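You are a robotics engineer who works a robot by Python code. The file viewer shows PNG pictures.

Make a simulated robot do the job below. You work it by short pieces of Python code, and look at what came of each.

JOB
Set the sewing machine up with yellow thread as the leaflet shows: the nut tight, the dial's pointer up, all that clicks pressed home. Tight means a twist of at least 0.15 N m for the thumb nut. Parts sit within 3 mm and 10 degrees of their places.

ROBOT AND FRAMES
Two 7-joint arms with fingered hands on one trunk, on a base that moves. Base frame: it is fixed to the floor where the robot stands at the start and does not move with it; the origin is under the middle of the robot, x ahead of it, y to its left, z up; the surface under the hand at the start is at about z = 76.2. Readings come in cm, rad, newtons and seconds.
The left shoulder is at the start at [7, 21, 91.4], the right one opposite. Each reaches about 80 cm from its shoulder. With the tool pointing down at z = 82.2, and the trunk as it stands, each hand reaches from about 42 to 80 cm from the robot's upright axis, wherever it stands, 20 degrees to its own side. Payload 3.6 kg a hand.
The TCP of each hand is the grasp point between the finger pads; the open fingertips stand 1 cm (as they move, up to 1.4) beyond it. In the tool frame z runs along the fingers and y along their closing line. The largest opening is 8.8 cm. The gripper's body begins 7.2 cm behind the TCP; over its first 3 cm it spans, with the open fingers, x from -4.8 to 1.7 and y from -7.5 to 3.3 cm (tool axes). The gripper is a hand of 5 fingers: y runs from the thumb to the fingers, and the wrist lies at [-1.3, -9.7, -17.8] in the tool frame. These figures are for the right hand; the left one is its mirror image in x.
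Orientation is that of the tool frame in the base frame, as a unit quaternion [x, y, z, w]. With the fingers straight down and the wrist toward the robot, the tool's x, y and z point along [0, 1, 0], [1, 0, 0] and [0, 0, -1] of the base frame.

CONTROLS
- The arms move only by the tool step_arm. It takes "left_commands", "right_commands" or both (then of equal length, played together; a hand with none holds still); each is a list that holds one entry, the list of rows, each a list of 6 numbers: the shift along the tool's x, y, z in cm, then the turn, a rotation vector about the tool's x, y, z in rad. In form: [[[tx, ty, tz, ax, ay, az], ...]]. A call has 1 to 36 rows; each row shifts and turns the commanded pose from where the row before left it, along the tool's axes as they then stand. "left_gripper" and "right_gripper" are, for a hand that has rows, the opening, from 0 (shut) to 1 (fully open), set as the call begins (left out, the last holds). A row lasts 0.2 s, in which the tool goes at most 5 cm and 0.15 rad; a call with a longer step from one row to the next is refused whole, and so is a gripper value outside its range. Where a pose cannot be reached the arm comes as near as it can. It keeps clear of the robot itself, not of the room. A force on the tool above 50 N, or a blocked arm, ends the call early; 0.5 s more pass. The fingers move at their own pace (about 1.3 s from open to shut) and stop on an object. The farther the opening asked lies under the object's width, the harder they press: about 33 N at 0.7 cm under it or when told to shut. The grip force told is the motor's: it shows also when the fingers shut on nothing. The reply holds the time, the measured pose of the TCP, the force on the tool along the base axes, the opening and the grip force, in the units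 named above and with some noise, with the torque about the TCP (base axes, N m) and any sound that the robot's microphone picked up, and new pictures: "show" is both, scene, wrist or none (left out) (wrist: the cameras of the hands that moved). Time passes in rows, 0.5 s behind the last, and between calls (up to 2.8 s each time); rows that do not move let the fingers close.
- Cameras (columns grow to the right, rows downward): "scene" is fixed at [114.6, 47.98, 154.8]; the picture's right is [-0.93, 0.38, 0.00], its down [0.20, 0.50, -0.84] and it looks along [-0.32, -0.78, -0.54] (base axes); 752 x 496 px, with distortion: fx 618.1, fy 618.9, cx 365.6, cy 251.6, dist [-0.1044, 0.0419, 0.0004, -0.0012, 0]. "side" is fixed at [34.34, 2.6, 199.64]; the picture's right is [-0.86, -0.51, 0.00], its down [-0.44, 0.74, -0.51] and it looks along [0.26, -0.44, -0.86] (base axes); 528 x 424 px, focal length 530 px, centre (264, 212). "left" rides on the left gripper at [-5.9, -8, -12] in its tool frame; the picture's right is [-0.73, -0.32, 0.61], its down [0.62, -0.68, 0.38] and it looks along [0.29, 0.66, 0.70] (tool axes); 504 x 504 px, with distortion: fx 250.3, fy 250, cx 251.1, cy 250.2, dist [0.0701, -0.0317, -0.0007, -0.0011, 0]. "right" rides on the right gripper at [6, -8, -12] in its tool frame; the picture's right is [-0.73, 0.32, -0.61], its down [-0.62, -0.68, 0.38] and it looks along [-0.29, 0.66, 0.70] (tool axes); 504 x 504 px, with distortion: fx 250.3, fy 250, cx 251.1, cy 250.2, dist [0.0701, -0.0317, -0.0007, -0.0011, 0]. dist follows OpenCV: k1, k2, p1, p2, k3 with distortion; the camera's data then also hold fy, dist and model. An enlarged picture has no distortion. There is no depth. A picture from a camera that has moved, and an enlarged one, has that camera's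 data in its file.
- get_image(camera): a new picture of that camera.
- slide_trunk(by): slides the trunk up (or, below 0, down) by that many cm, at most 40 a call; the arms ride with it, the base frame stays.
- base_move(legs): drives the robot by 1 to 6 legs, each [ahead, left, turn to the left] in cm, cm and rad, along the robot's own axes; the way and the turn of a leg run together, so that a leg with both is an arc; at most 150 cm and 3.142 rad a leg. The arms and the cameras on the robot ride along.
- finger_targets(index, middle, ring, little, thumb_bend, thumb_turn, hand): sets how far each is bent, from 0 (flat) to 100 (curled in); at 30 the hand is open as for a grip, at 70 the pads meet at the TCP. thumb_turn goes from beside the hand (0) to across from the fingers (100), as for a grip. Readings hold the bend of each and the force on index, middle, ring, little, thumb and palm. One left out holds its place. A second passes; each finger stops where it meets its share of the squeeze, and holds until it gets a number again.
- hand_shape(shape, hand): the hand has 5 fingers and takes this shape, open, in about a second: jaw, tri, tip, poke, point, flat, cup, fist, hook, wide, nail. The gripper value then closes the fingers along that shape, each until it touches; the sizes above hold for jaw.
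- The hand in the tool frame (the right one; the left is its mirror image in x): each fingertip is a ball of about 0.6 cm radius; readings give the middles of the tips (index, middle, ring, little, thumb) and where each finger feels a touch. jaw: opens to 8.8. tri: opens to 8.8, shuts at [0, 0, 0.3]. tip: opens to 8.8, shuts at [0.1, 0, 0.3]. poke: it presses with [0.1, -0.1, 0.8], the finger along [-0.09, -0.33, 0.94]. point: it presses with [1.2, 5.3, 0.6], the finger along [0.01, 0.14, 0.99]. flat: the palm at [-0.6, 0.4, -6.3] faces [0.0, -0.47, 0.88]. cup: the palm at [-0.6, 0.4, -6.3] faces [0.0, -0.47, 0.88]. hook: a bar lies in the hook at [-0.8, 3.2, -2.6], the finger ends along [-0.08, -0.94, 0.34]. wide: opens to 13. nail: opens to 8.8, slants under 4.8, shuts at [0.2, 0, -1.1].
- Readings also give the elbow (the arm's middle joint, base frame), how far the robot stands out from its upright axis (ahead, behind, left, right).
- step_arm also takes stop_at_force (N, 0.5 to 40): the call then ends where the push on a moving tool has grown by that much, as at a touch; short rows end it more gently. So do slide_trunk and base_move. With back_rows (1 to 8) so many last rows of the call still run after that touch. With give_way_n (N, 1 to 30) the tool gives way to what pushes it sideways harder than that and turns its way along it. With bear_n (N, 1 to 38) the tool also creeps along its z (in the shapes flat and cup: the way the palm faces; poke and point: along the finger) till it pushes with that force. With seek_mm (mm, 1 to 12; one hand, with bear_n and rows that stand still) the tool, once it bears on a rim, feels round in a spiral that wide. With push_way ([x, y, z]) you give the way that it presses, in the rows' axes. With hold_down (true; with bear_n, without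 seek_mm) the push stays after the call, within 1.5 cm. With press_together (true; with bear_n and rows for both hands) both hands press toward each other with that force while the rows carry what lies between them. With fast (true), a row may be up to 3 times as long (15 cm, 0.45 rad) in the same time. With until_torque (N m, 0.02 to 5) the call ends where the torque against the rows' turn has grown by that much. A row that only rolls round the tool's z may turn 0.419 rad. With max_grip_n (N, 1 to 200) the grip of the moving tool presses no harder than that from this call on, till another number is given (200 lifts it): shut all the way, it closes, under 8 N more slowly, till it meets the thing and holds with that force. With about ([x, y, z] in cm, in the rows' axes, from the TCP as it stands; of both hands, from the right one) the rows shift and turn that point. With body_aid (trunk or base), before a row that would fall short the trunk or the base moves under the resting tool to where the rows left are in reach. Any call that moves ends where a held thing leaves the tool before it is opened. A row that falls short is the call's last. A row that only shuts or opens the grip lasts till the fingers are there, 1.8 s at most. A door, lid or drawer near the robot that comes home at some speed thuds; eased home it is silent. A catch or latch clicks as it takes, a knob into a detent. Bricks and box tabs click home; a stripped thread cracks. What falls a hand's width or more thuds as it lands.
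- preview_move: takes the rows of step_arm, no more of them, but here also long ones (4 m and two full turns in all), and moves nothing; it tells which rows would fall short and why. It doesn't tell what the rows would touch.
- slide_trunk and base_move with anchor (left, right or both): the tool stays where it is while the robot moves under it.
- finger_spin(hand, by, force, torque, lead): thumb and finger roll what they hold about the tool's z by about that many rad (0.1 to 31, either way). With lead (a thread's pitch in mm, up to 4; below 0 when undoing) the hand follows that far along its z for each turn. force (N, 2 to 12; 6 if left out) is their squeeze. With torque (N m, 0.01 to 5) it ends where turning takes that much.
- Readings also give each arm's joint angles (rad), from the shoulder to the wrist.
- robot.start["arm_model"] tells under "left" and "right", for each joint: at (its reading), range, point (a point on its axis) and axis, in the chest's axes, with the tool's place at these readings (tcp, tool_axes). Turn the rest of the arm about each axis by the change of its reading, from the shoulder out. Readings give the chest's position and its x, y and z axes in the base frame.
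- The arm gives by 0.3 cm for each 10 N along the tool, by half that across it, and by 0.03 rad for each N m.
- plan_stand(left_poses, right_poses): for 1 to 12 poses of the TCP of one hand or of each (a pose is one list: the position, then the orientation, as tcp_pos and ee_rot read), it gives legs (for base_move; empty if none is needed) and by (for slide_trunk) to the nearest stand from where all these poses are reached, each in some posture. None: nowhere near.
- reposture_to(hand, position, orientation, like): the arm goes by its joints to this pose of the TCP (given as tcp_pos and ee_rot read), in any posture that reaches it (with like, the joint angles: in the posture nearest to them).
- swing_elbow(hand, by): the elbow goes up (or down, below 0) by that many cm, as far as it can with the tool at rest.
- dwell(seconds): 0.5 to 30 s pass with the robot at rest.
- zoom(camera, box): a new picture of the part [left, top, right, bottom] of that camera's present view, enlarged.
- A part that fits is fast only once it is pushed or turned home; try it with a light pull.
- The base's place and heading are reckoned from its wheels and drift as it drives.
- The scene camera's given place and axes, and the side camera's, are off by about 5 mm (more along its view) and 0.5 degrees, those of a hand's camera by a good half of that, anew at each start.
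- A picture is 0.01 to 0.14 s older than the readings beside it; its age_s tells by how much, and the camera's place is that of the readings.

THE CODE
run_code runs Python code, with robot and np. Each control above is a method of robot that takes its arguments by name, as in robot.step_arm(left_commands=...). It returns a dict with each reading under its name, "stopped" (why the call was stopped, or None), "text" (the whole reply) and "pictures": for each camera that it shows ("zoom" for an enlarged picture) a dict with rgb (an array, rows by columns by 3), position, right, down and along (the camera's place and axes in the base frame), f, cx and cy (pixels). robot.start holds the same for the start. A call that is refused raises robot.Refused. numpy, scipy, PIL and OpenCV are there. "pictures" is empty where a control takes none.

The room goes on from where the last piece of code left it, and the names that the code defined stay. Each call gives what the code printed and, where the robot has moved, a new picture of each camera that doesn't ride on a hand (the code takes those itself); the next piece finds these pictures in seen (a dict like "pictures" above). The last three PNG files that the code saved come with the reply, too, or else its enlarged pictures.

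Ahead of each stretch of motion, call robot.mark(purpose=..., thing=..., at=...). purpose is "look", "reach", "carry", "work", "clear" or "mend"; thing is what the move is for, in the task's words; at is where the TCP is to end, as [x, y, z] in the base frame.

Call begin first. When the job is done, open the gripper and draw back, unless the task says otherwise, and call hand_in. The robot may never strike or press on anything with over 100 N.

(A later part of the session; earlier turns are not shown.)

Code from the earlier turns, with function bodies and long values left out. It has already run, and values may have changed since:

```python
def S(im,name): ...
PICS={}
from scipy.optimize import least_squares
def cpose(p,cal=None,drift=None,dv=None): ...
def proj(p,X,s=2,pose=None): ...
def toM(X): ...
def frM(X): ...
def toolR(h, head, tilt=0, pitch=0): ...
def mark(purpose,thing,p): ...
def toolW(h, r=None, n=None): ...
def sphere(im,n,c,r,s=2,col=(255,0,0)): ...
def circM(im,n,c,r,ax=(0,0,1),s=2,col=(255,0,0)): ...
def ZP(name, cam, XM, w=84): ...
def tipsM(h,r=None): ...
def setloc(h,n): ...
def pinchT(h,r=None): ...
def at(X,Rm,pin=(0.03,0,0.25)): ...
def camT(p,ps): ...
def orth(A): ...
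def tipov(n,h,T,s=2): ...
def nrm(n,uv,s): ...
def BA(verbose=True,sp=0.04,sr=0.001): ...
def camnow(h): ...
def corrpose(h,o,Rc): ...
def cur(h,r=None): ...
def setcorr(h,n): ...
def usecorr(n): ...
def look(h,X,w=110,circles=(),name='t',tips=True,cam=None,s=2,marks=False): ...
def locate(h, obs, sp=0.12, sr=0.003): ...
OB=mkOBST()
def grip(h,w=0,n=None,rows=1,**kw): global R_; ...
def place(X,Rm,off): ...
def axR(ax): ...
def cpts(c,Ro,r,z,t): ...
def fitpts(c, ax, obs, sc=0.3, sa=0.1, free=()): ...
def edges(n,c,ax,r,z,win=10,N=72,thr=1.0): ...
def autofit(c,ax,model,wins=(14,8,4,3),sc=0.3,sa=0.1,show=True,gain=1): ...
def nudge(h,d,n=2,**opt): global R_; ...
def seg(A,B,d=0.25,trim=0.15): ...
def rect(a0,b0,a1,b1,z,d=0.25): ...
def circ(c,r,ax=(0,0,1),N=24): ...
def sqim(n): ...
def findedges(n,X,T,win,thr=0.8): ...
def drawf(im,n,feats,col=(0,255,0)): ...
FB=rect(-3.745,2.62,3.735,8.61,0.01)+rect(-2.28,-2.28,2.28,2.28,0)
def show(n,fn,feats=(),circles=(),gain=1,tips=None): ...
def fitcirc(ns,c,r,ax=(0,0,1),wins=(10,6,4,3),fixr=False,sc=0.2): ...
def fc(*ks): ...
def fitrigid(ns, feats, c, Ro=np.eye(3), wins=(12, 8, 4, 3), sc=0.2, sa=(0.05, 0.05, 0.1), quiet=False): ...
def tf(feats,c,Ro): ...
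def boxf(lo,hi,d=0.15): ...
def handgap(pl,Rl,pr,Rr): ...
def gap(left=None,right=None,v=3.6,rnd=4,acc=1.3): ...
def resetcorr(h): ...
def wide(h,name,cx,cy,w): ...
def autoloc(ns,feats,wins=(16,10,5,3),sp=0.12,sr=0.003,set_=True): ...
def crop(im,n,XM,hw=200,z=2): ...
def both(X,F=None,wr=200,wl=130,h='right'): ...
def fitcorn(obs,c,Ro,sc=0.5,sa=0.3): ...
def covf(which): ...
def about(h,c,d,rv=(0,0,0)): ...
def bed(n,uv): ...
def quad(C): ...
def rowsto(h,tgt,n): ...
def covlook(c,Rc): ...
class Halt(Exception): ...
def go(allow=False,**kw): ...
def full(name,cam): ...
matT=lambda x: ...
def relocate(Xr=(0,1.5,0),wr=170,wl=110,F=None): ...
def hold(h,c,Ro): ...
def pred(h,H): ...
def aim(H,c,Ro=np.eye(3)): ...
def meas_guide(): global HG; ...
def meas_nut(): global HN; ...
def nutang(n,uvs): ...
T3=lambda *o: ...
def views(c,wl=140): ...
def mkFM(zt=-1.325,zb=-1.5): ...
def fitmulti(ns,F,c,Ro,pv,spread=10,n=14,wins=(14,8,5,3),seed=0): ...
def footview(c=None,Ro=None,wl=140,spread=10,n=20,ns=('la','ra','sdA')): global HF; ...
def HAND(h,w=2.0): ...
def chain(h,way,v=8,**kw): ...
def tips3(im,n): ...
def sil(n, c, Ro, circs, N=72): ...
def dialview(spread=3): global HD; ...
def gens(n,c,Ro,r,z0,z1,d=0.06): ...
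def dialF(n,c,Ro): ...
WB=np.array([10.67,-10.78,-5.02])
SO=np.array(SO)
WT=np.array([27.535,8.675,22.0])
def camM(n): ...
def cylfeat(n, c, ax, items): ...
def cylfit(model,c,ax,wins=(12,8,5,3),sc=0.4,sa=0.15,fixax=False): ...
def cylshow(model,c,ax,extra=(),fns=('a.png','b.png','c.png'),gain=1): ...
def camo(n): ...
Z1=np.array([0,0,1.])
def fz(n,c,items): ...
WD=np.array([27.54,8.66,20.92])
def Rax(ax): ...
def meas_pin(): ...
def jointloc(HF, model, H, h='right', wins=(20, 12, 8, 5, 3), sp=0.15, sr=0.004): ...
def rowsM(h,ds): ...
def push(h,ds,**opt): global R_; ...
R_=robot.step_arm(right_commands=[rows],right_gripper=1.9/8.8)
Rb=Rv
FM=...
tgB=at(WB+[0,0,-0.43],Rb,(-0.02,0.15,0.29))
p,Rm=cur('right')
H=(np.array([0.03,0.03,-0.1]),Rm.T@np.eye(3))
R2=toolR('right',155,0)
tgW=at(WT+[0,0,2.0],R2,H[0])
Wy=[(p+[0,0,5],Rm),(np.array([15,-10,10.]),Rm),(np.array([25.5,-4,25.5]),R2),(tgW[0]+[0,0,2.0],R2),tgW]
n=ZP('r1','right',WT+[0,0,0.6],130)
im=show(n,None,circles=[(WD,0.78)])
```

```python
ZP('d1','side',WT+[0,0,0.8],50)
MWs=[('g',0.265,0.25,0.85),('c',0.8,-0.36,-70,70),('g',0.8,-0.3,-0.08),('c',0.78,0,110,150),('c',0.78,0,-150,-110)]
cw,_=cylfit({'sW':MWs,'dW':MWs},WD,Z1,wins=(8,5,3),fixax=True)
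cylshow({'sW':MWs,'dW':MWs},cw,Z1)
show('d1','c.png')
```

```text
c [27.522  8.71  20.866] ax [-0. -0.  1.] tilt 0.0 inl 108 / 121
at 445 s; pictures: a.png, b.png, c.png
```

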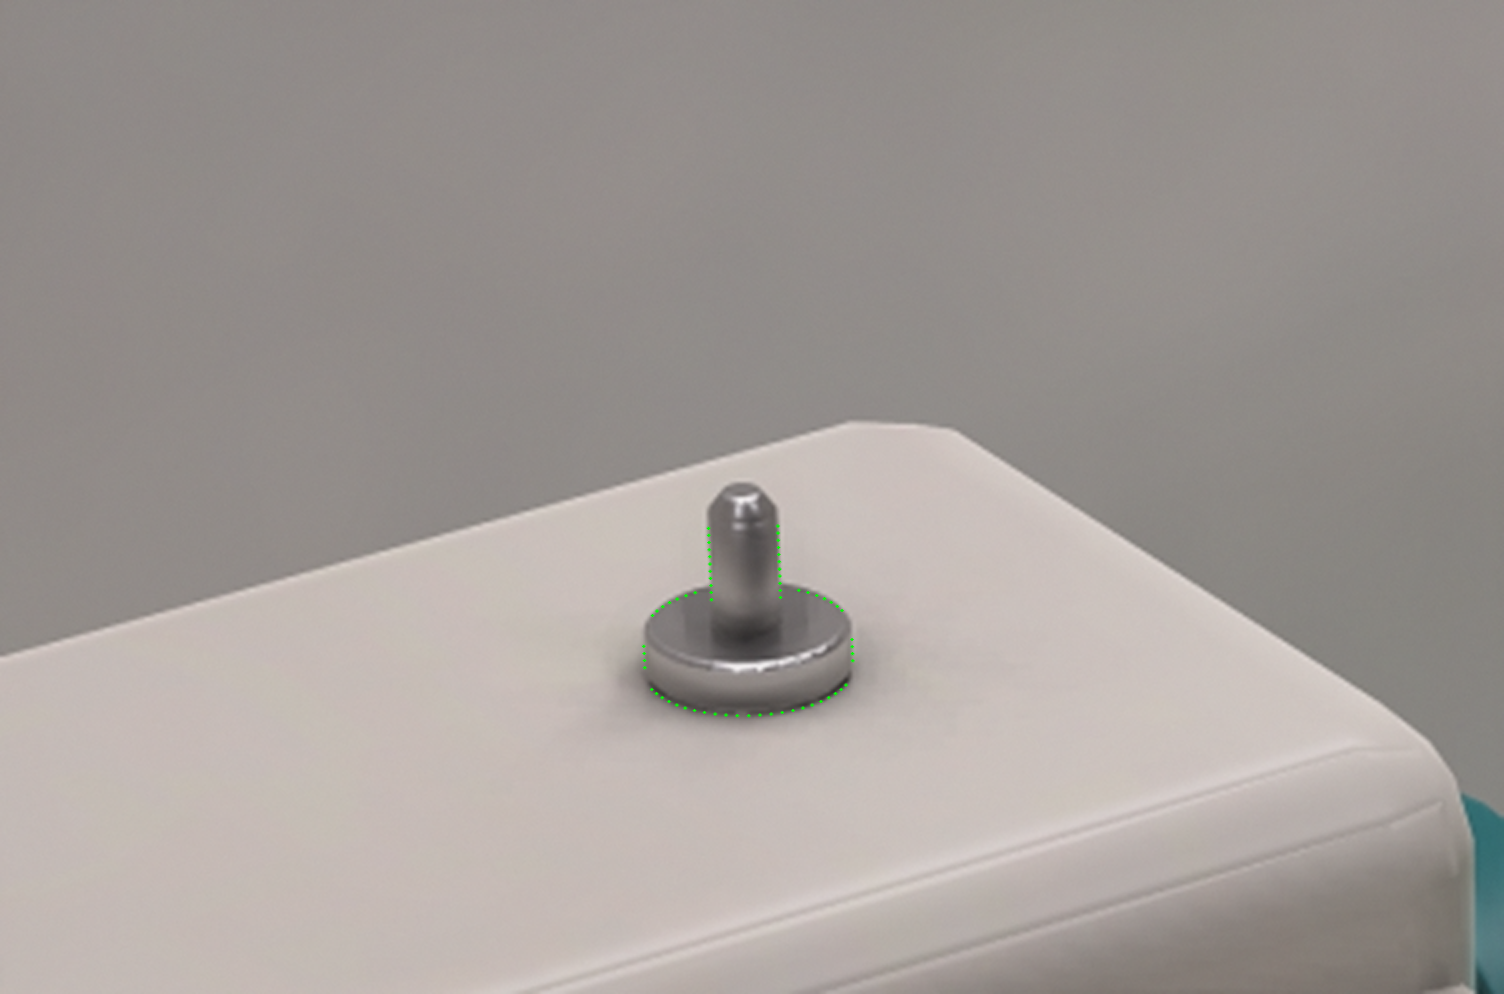

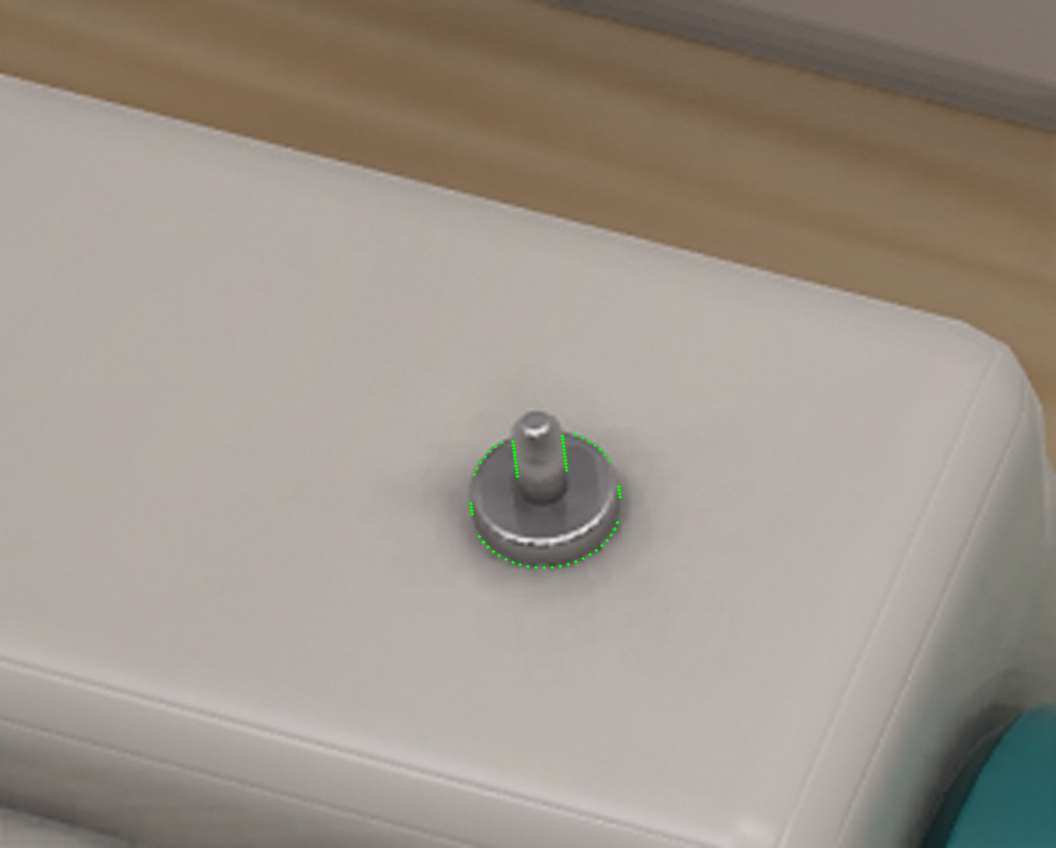

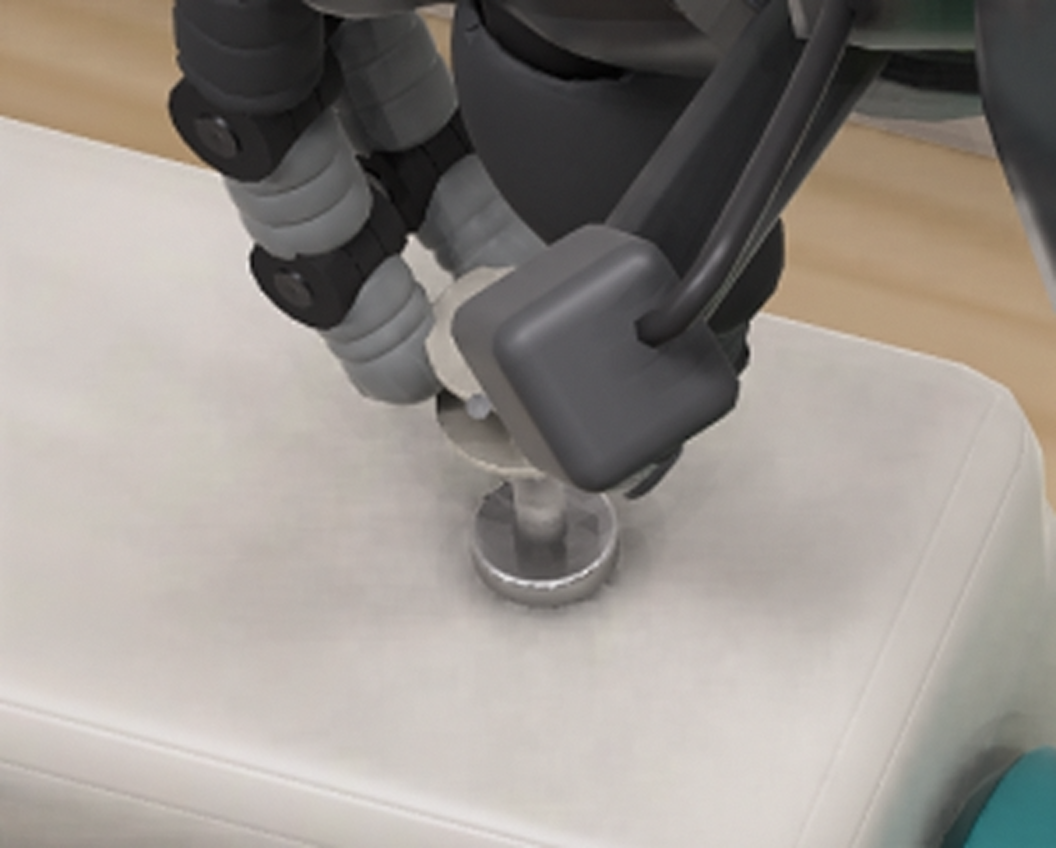

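```python
WD=cw.copy(); WT=WD+[0,0,1.13]
n=ZP('r3','right',SO+[0,0,2.5],150); usecorr(n); n=ZP('r4','right',[0,3,0],90); usecorr(n)
def FWf(n): return fz(n,WD,[('c',0.8,-0.36,-70,70),('c',0.74,0,-80,70),('g',0.265,0.1,0.6),('c',0.265,0,-80,80)])
FW=FWf('r1'); FS=fz('r3',SO,[('c',0.9,-0.92,-70,70),('g',0.9,-0.8,-0.1)])
autoloc(['r1','r3','r4'],FW+FS+list(FB),wins=(14,8,5,3))
show('r1','c.png',feats=FW)
c0,e=T3(('r1',(633,466)),('s2',(720,295))); print(c0,e)
MB={'r1':[('c',1.04,-0.02,-180,180),('c',0.31,0,-180,180),('c',1.04,-1.19,-70,20)],
    's2':[('c',1.04,-0.02,110,240),('c',0.31,0,-180,180),('c',1.04,-1.19,-40,80),('c',1.04,-0.09,-30,60)],
    'd1':[('c',1.04,-1.19,-80,0),('c',1.04,-0.02,-150,-50)]}
c,ax=cylfit(MB,c0,Z1,wins=(12,8,5,3))
cylshow({k:MB[k] for k in('r1','s2')},c,ax); print('bottom-WT',(c-1.2*ax-WT).round(3))
```

```text
right located: inliers 184 / 210 of 299; corr right tcp shift [0.01  0.029 0.019] total [ 0.09 -0.12 -0.2 ] [-0.1   0.04  0.  ]
[27.53   8.754 24.189] [0.02 0.02]
c [27.545  8.765 24.182] ax [-0.03   0.027  0.999] tilt 2.3 inl 102 / 133
bottom-WT [0.058 0.023 0.987]
at 445 s; pictures: c.png, a.png, b.png
```

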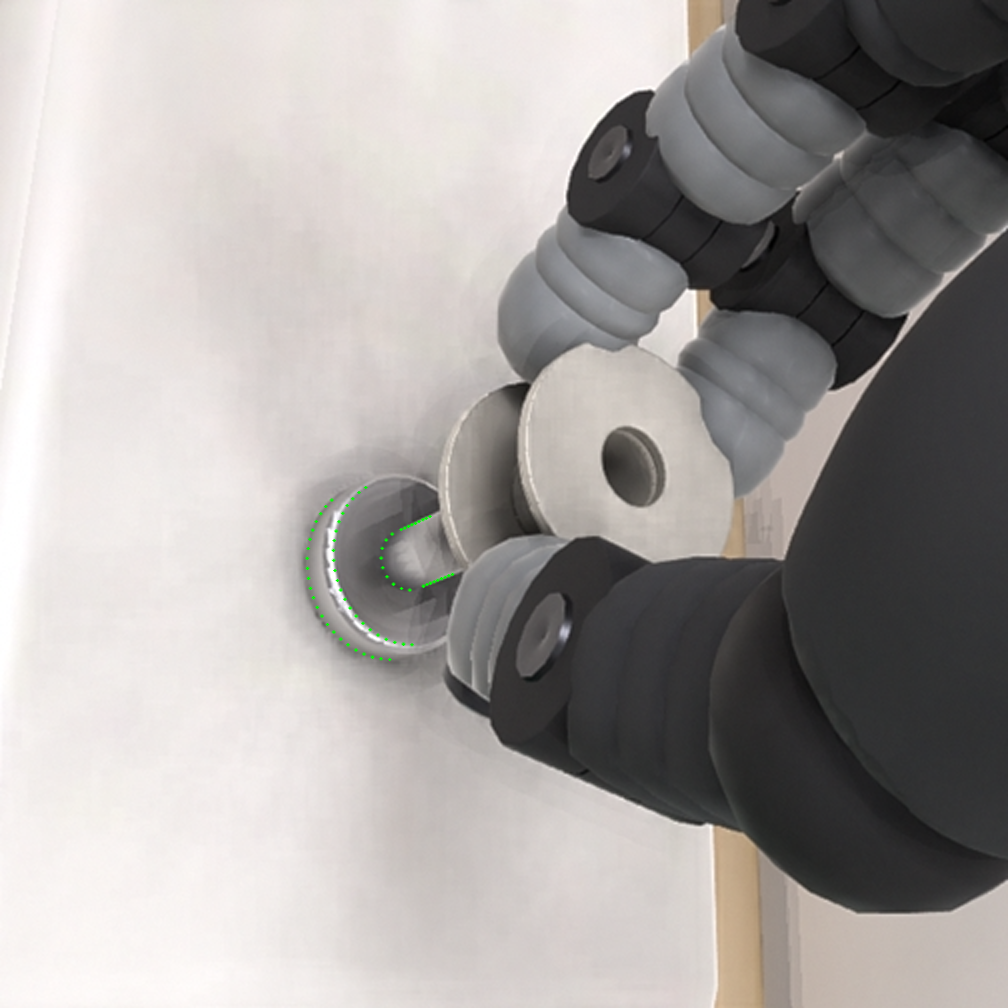

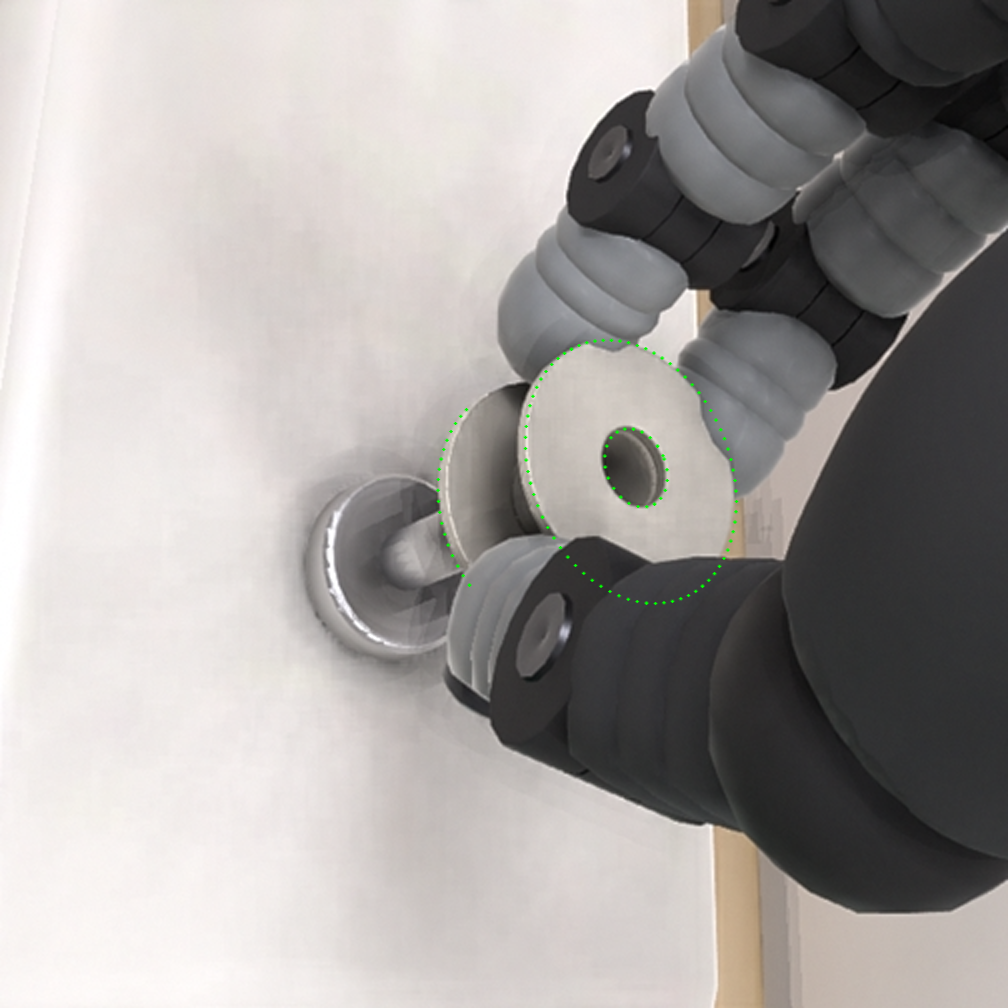

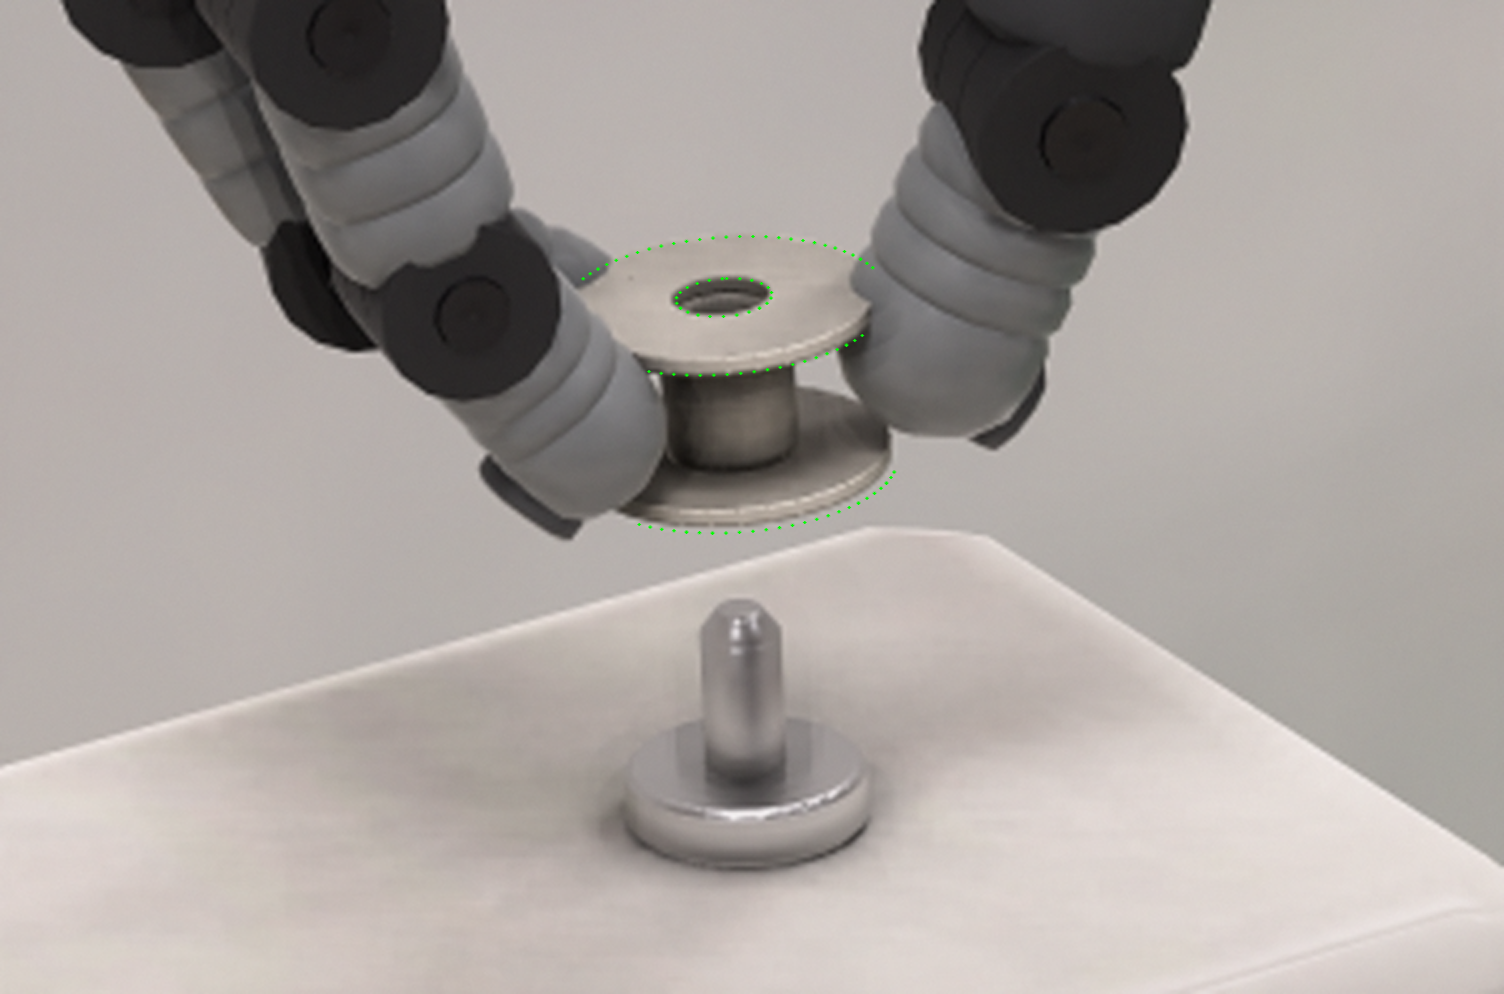

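```python
MB={'r1':[('c',1.03,-0.02,-130,20),('c',1.03,-0.02,100,170),('c',0.30,0,-180,180),('c',1.03,-1.14,-70,20)],
    's2':[('c',1.03,-0.02,110,240),('c',0.30,0,-180,180),('c',1.03,-1.14,-40,80),('c',1.03,-0.09,-30,60)],
    'd1':[('c',1.03,-1.14,-80,0),('c',1.03,-0.02,-150,-50)]}
c,ax=cylfit(MB,c,ax,wins=(8,5,3))
H=hold('right',c,Rax(ax))
tg=aim(H,WT+[0,0,1.15+0.15])
mark('carry','white bobbin',tg[0])
go(right=[tg],v=0.4,pad=1)
def meas_bob():
    n=ZP('r1','right',WT+[0,0,0.6],130); usecorr(n); n=ZP('r3','right',SO+[0,0,2.5],150); usecorr(n); n=ZP('r4','right',[0,3,0],90); usecorr(n)
    ZP('s2','scene',WT+[0,0,0.8],50); ZP('d1','side',WT+[0,0,0.8],50)
    FW=fz('r1',WD,[('c',0.8,-0.36,-70,60),('c',0.74,0,-70,50)]); FS=fz('r3',SO,[('c',0.9,-0.92,-70,70),('g',0.9,-0.8,-0.1)])
    c,ax=jointloc({'r1':FW,'r3':FS,'r4':list(FB)},{k:MB[k] for k in('s2','d1')},H,wins=(16,10,6,3))
    c,ax=cylfit(MB,c,ax,wins=(10,6,4,3),sa=0.04)
    X,T=cylfeat('r1',c,ax,MB['r1']); show('r1','a.png',feats=FW+list(zip(c+X,T)))
    cylshow({'s2':MB['s2']},c,ax,fns=['b.png']); print('bottom-WT',(c-1.15*ax-WT).round(3)); return c,ax
c,ax=meas_bob()
```

```text
c [27.534  8.757 24.185] ax [-0.035  0.02   0.999] tilt 2.3 inl 103 / 137
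right M [27.81  8.54 23.12] F [-0.8 -0.3  0.6] w 1.33 grip 13.2 ff [7.5, 8.2, 0.1, 0.0, 11.1, 0.0] q [ 1.56  0.56 -1.53  1.2   1.91 -1.   -0.61]
   tips [0.69, 1.1, 0.41] [0.03, -1.43, 0.26] stopped None {'right_touch': [[0.53, 0.81, 0.33], [-0.51, 0.79, 0.5], None, None, [-0.01, -1.03, 0.22]], "right joints allow a turn about the tool's z of": [2.443, -0.524]}
inl 156 / 206 corr right tcp shift [-0.101 -0.003  0.052] total [-0.02 -0.12 -0.15] [ 0.08 -0.23 -0.05]
held at [27.648  8.617 23.294] ax [-0.01  -0.006  1.   ]
c [27.684  8.583 23.299] ax [-0.043  0.001  0.999] tilt 2.5 inl 93 / 126
bottom-WT [ 0.212 -0.127  0.154]
at 446 s; pictures: scene, side, a.png, b.png
```

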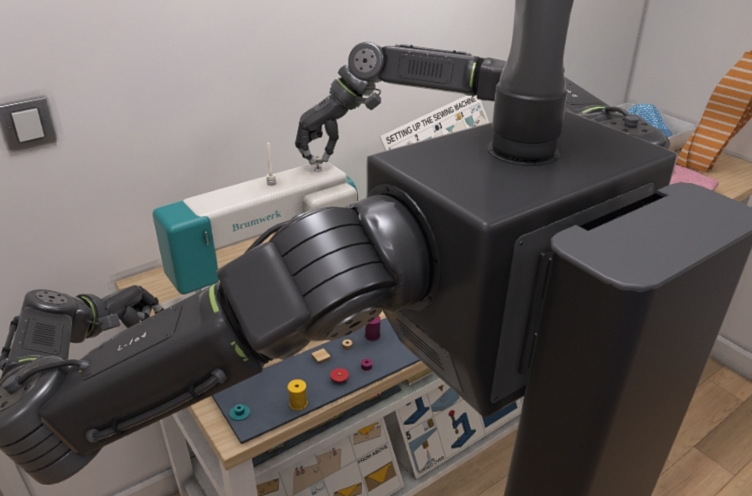

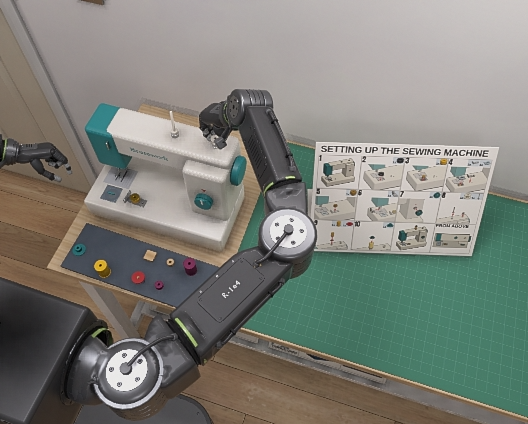

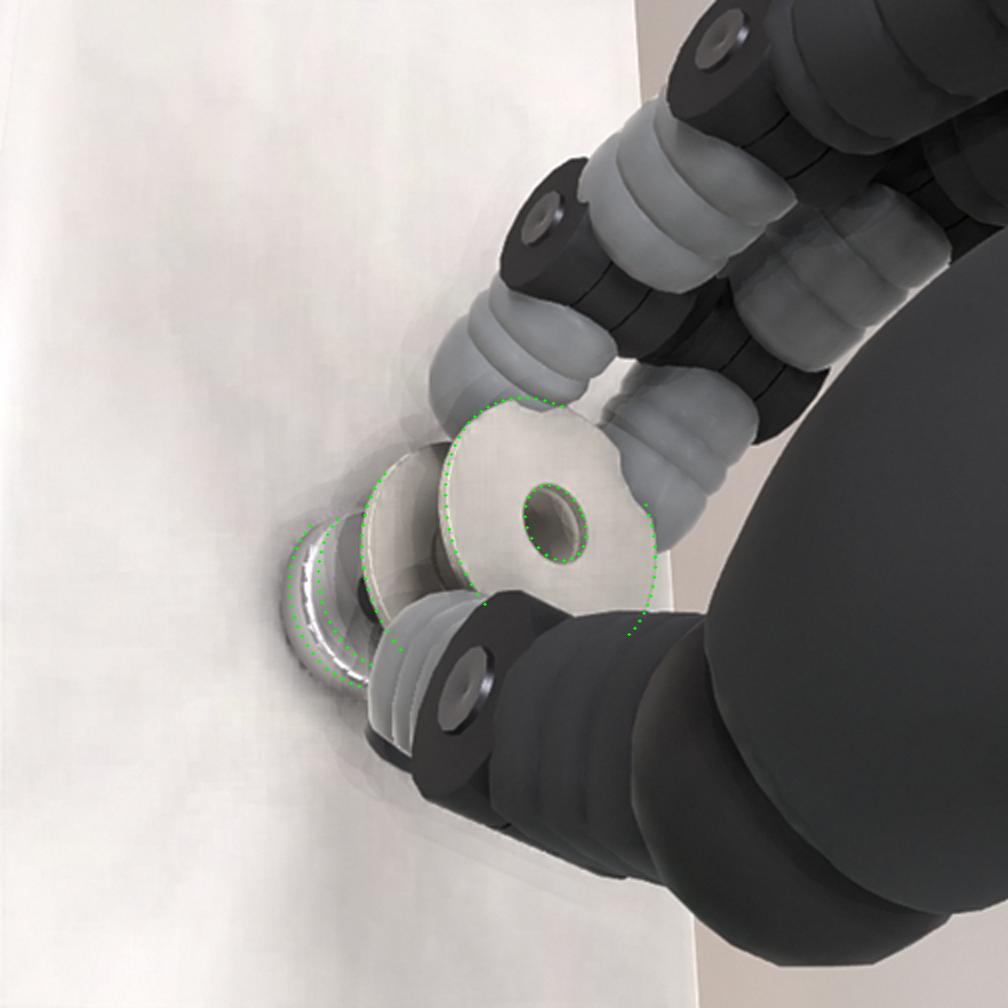

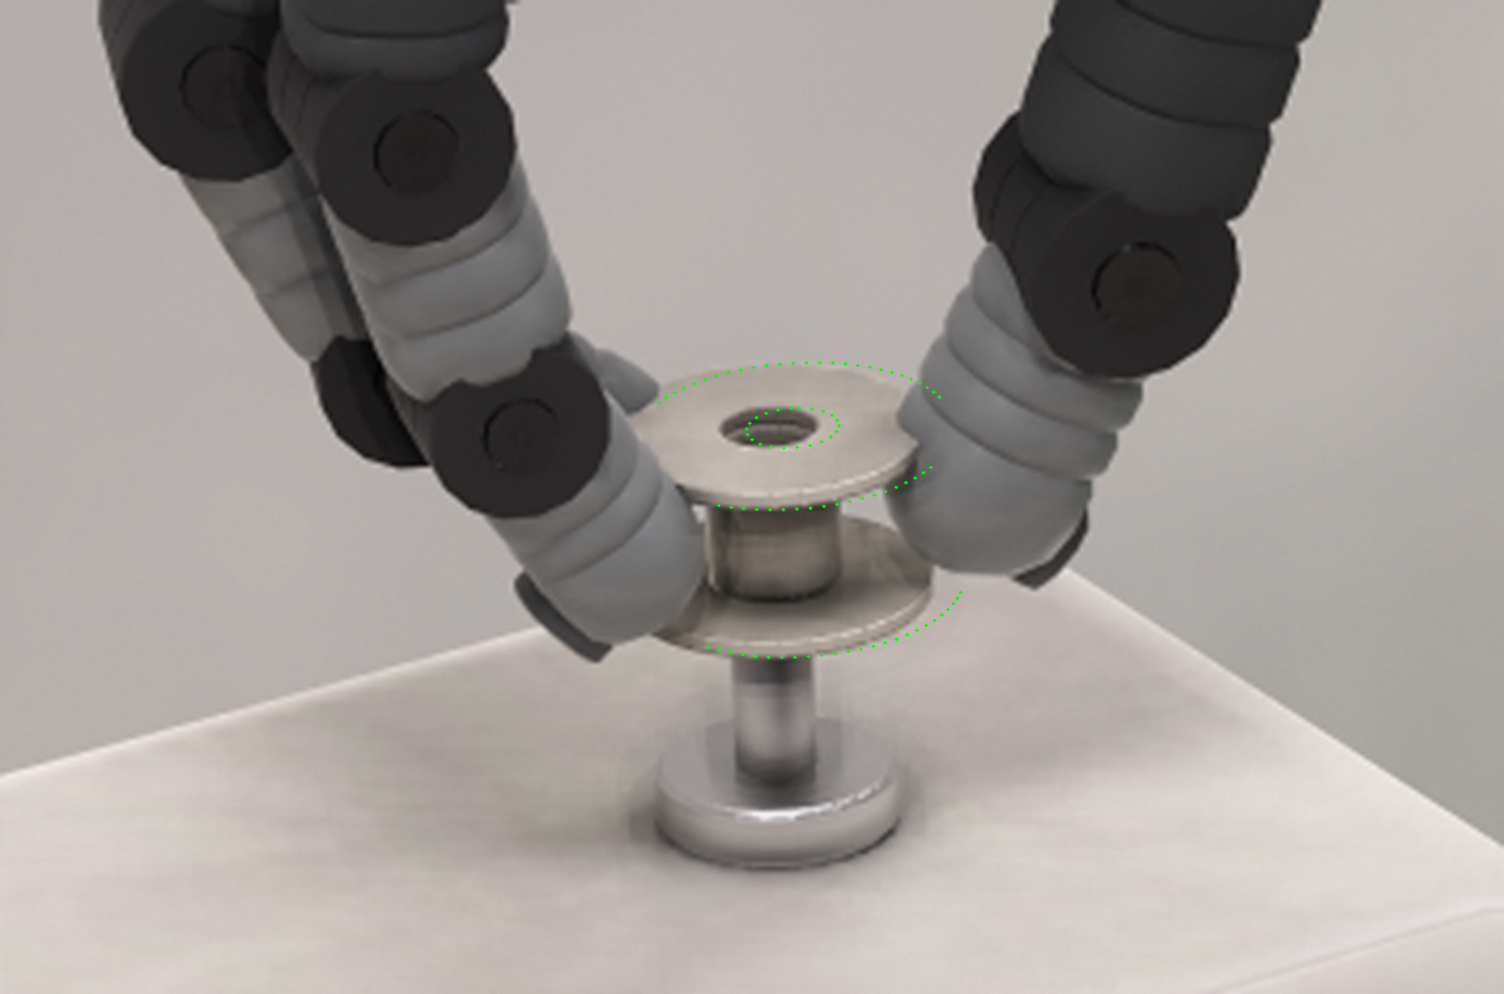

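```python
def jointloc(HF,model,H,h='right',wins=(10,6,3),sp=0.15,sr=0.004,nst=16,spread=0.13):
    ns=list(HF); n0=ns[0]
    for n in ns: usecorr(n)
    dv0=PICS[n0]['dv'].copy(); o0,R0=cpose(PICS[n0],dv=dv0)
    c0,Ro0=pred(h,H); rng=np.random.default_rng(0)
    def mv(Xm,x):
        o1,R1=cpose(PICS[n0],dv=x); return o1+((frM(Xm)-o0)@R0)@R1.T
    def loss(z):
        rho=np.array([np.log1p(z),1/(1+z),-1/(1+z)**2]); rho[:,:6]=np.array([z[:6],np.ones(6),np.zeros(6)]); return rho
    XT={n:(np.array([f[0] for f in F]),np.array([f[1] for f in F])) for n,F in HF.items()}
    OT={n:cylfeat(n,c0,Ro0[:,2],items) for n,items in model.items()}
    best=None
    for k in range(nst):
        dv=dv0+(np.r_[rng.normal(0,spread,3),np.zeros(3)] if k else 0)
        for w in wins:
            for n in ns: PICS[n]['dv']=dv
            E={n:(X,)+tuple(findedges(n,X,T,w)) for n,(X,T) in XT.items()}
            G={n:(c0+X,)+tuple(findedges(n,toM(mv(c0+X,dv)),T,w)) for n,(X,T) in OT.items()}
            def f(d):
                x=dv+d; r=[(x-dv0)/np.array([sp]*3+[sr]*3)]
                for n,(X,ok,Q,Nn) in E.items():
                    if ok.sum(): r.append(((proj(n,frM(X[ok]),pose=cpose(PICS[n],dv=x)).reshape(-1,2)-Q[ok])*Nn[ok]).sum(1)/2.5)
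                for n,(X,ok,Q,Nn) in G.items():
                    if ok.sum(): r.append(((proj(n,mv(X[ok],x)).reshape(-1,2)-Q[ok])*Nn[ok]).sum(1)/2.5)
                return np.concatenate(r)
            s=least_squares(f,np.zeros(6),loss=loss,f_scale=max(0.6,w/6),x_scale=[.1]*3+[.003]*3,max_nfev=20); dv=dv+s.x
        sc=(1/(1+(s.fun[6:]/0.6)**2)).sum()
        if best is None or sc>best[0]: best=(sc,dv,len(s.fun)-6)
    for n in ns: PICS[n]['dv']=best[1]
    print('score',round(best[0]),'/',best[2],end=' '); setcorr(h,n0)
    c,Ro=pred(h,H); print('held at',c.round(3),'ax',Ro[:,2].round(3)); return c,Ro[:,2]
FW=fz('r1',WD,[('c',0.8,-0.36,-70,60),('c',0.74,0,-70,50)]); FS=fz('r3',SO,[('c',0.9,-0.92,-70,70),('g',0.9,-0.8,-0.1)])
c,ax=jointloc({'r1':FW,'r3':FS,'r4':list(FB)},{k:MB[k] for k in('s2','d1')},H)
c,ax=cylfit(MB,c,ax,wins=(8,5,3),sa=0.04)
X,T=cylfeat('r1',c,ax,MB['r1']); show('r1','a.png',feats=FW+list(zip(c+X,T)))
cylshow({'s2':MB['s2'],'d1':MB['d1']},c,ax,fns=['b.png','c.png']); print('bottom-WT',(c-1.15*ax-WT).round(3))
```

```text
score 179 / 250 corr right tcp shift [-0.078  0.079 -0.011] total [-0.09 -0.04 -0.16] [ 0.12 -0.31  0.15]
held at [27.57   8.696 23.283] ax [-0.011 -0.007  1.   ]
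c [27.587  8.684 23.28 ] ax [-0.007 -0.013  1.   ] tilt 0.9 inl 101 / 149
bottom-WT [ 0.073 -0.011  0.134]
at 446 s; pictures: a.png, b.png, c.png
```

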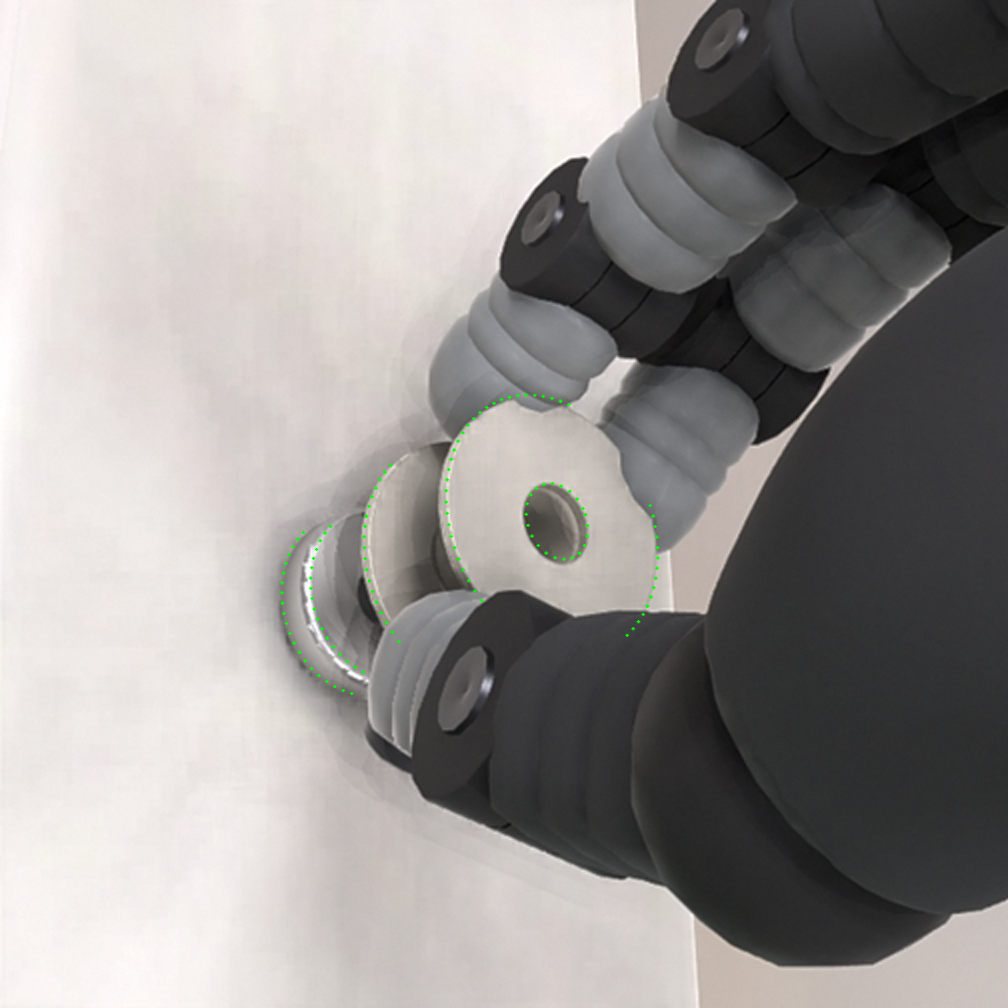

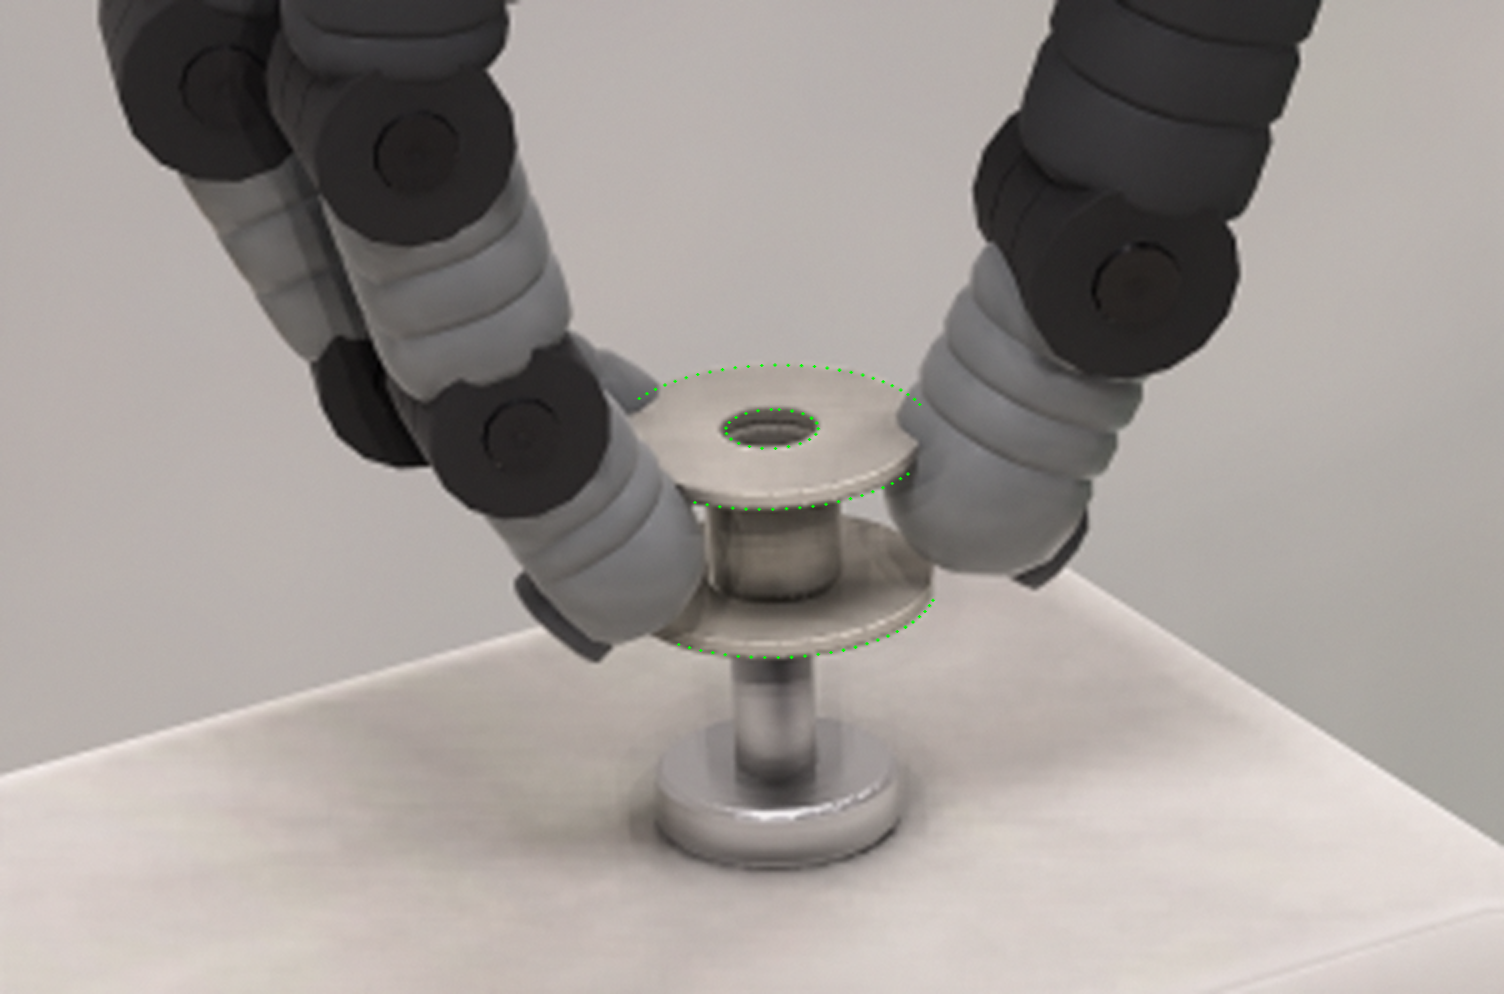

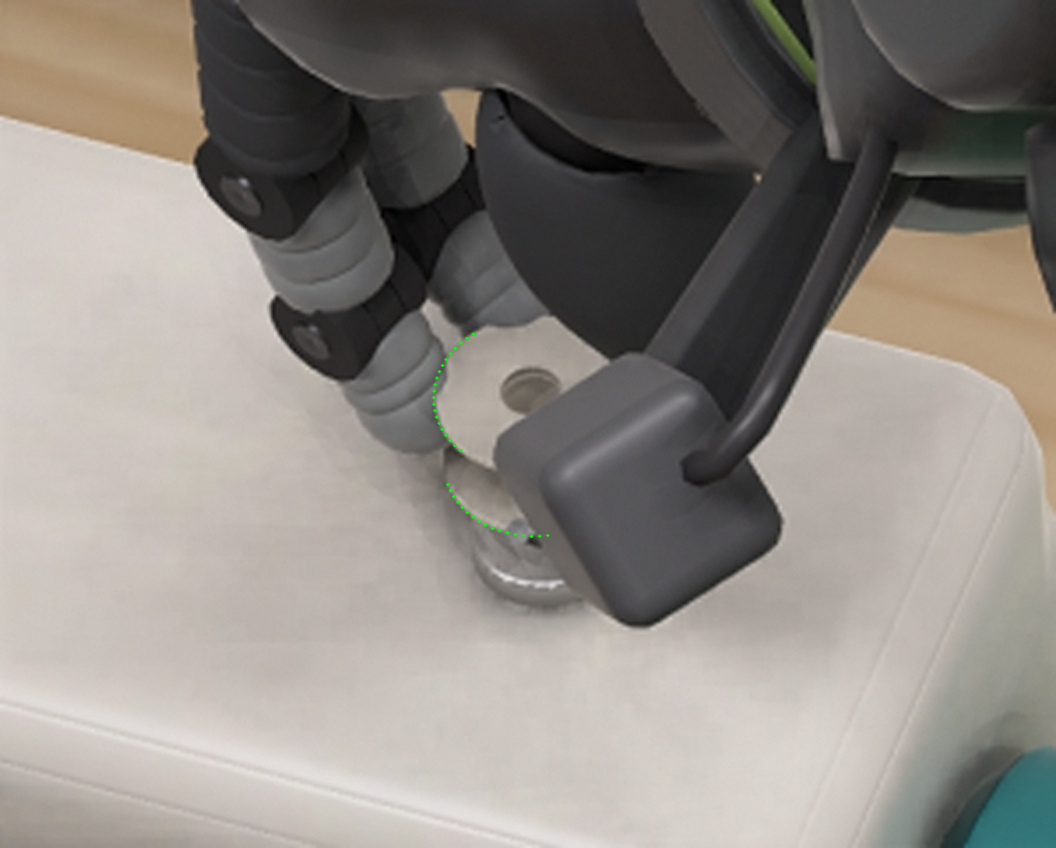

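```python
H=hold('right',c,Rax(ax))
p,Rm=cur('right'); mark('work','white bobbin',p+[-0.05,0,-1.27])
push('right',[[-0.05,0.01,0]]+[[0,0,-0.2]]*5+[[0,0,-0.13]]*6+[[0,0,0]],stop_at_force=13,max_grip_n=16,right_gripper=0.0)
print('bottom-WD',(pred('right',H)[0]-WD-[0,0,1.15]).round(2))
ZP('s2','scene',WT+[0,0,0.8],50); show('s2','a.png',circles=[(WD+[0,0,1.15],1.03)])
n=ZP('r1','right',WT+[0,0,0.0],130); usecorr(n); show('r1','b.png')
```

```text
right M [27.5   8.73 21.81] F [ 1.3 -0.2  9. ] w 1.33 grip 15.4 ff [9.3, 14.2, 0.0, 0.0, 16.5, 0.0] q [ 1.53  0.55 -1.52  1.19  1.9  -0.99 -0.63]
   tips [0.68, 1.01, 0.37] [0.03, -1.43, 0.26] stopped None {'right_touch': [[0.55, 0.83, 0.27], [-0.43, 0.76, 0.58], None, None, [0.05, -1.0, 0.2]], "right joints allow a turn about the tool's z of": [2.443, -0.524], 'heard': 'snap'}
bottom-WD [-0.06  0.09 -0.08]
at 449 s; pictures: scene, side, a.png, b.png
```

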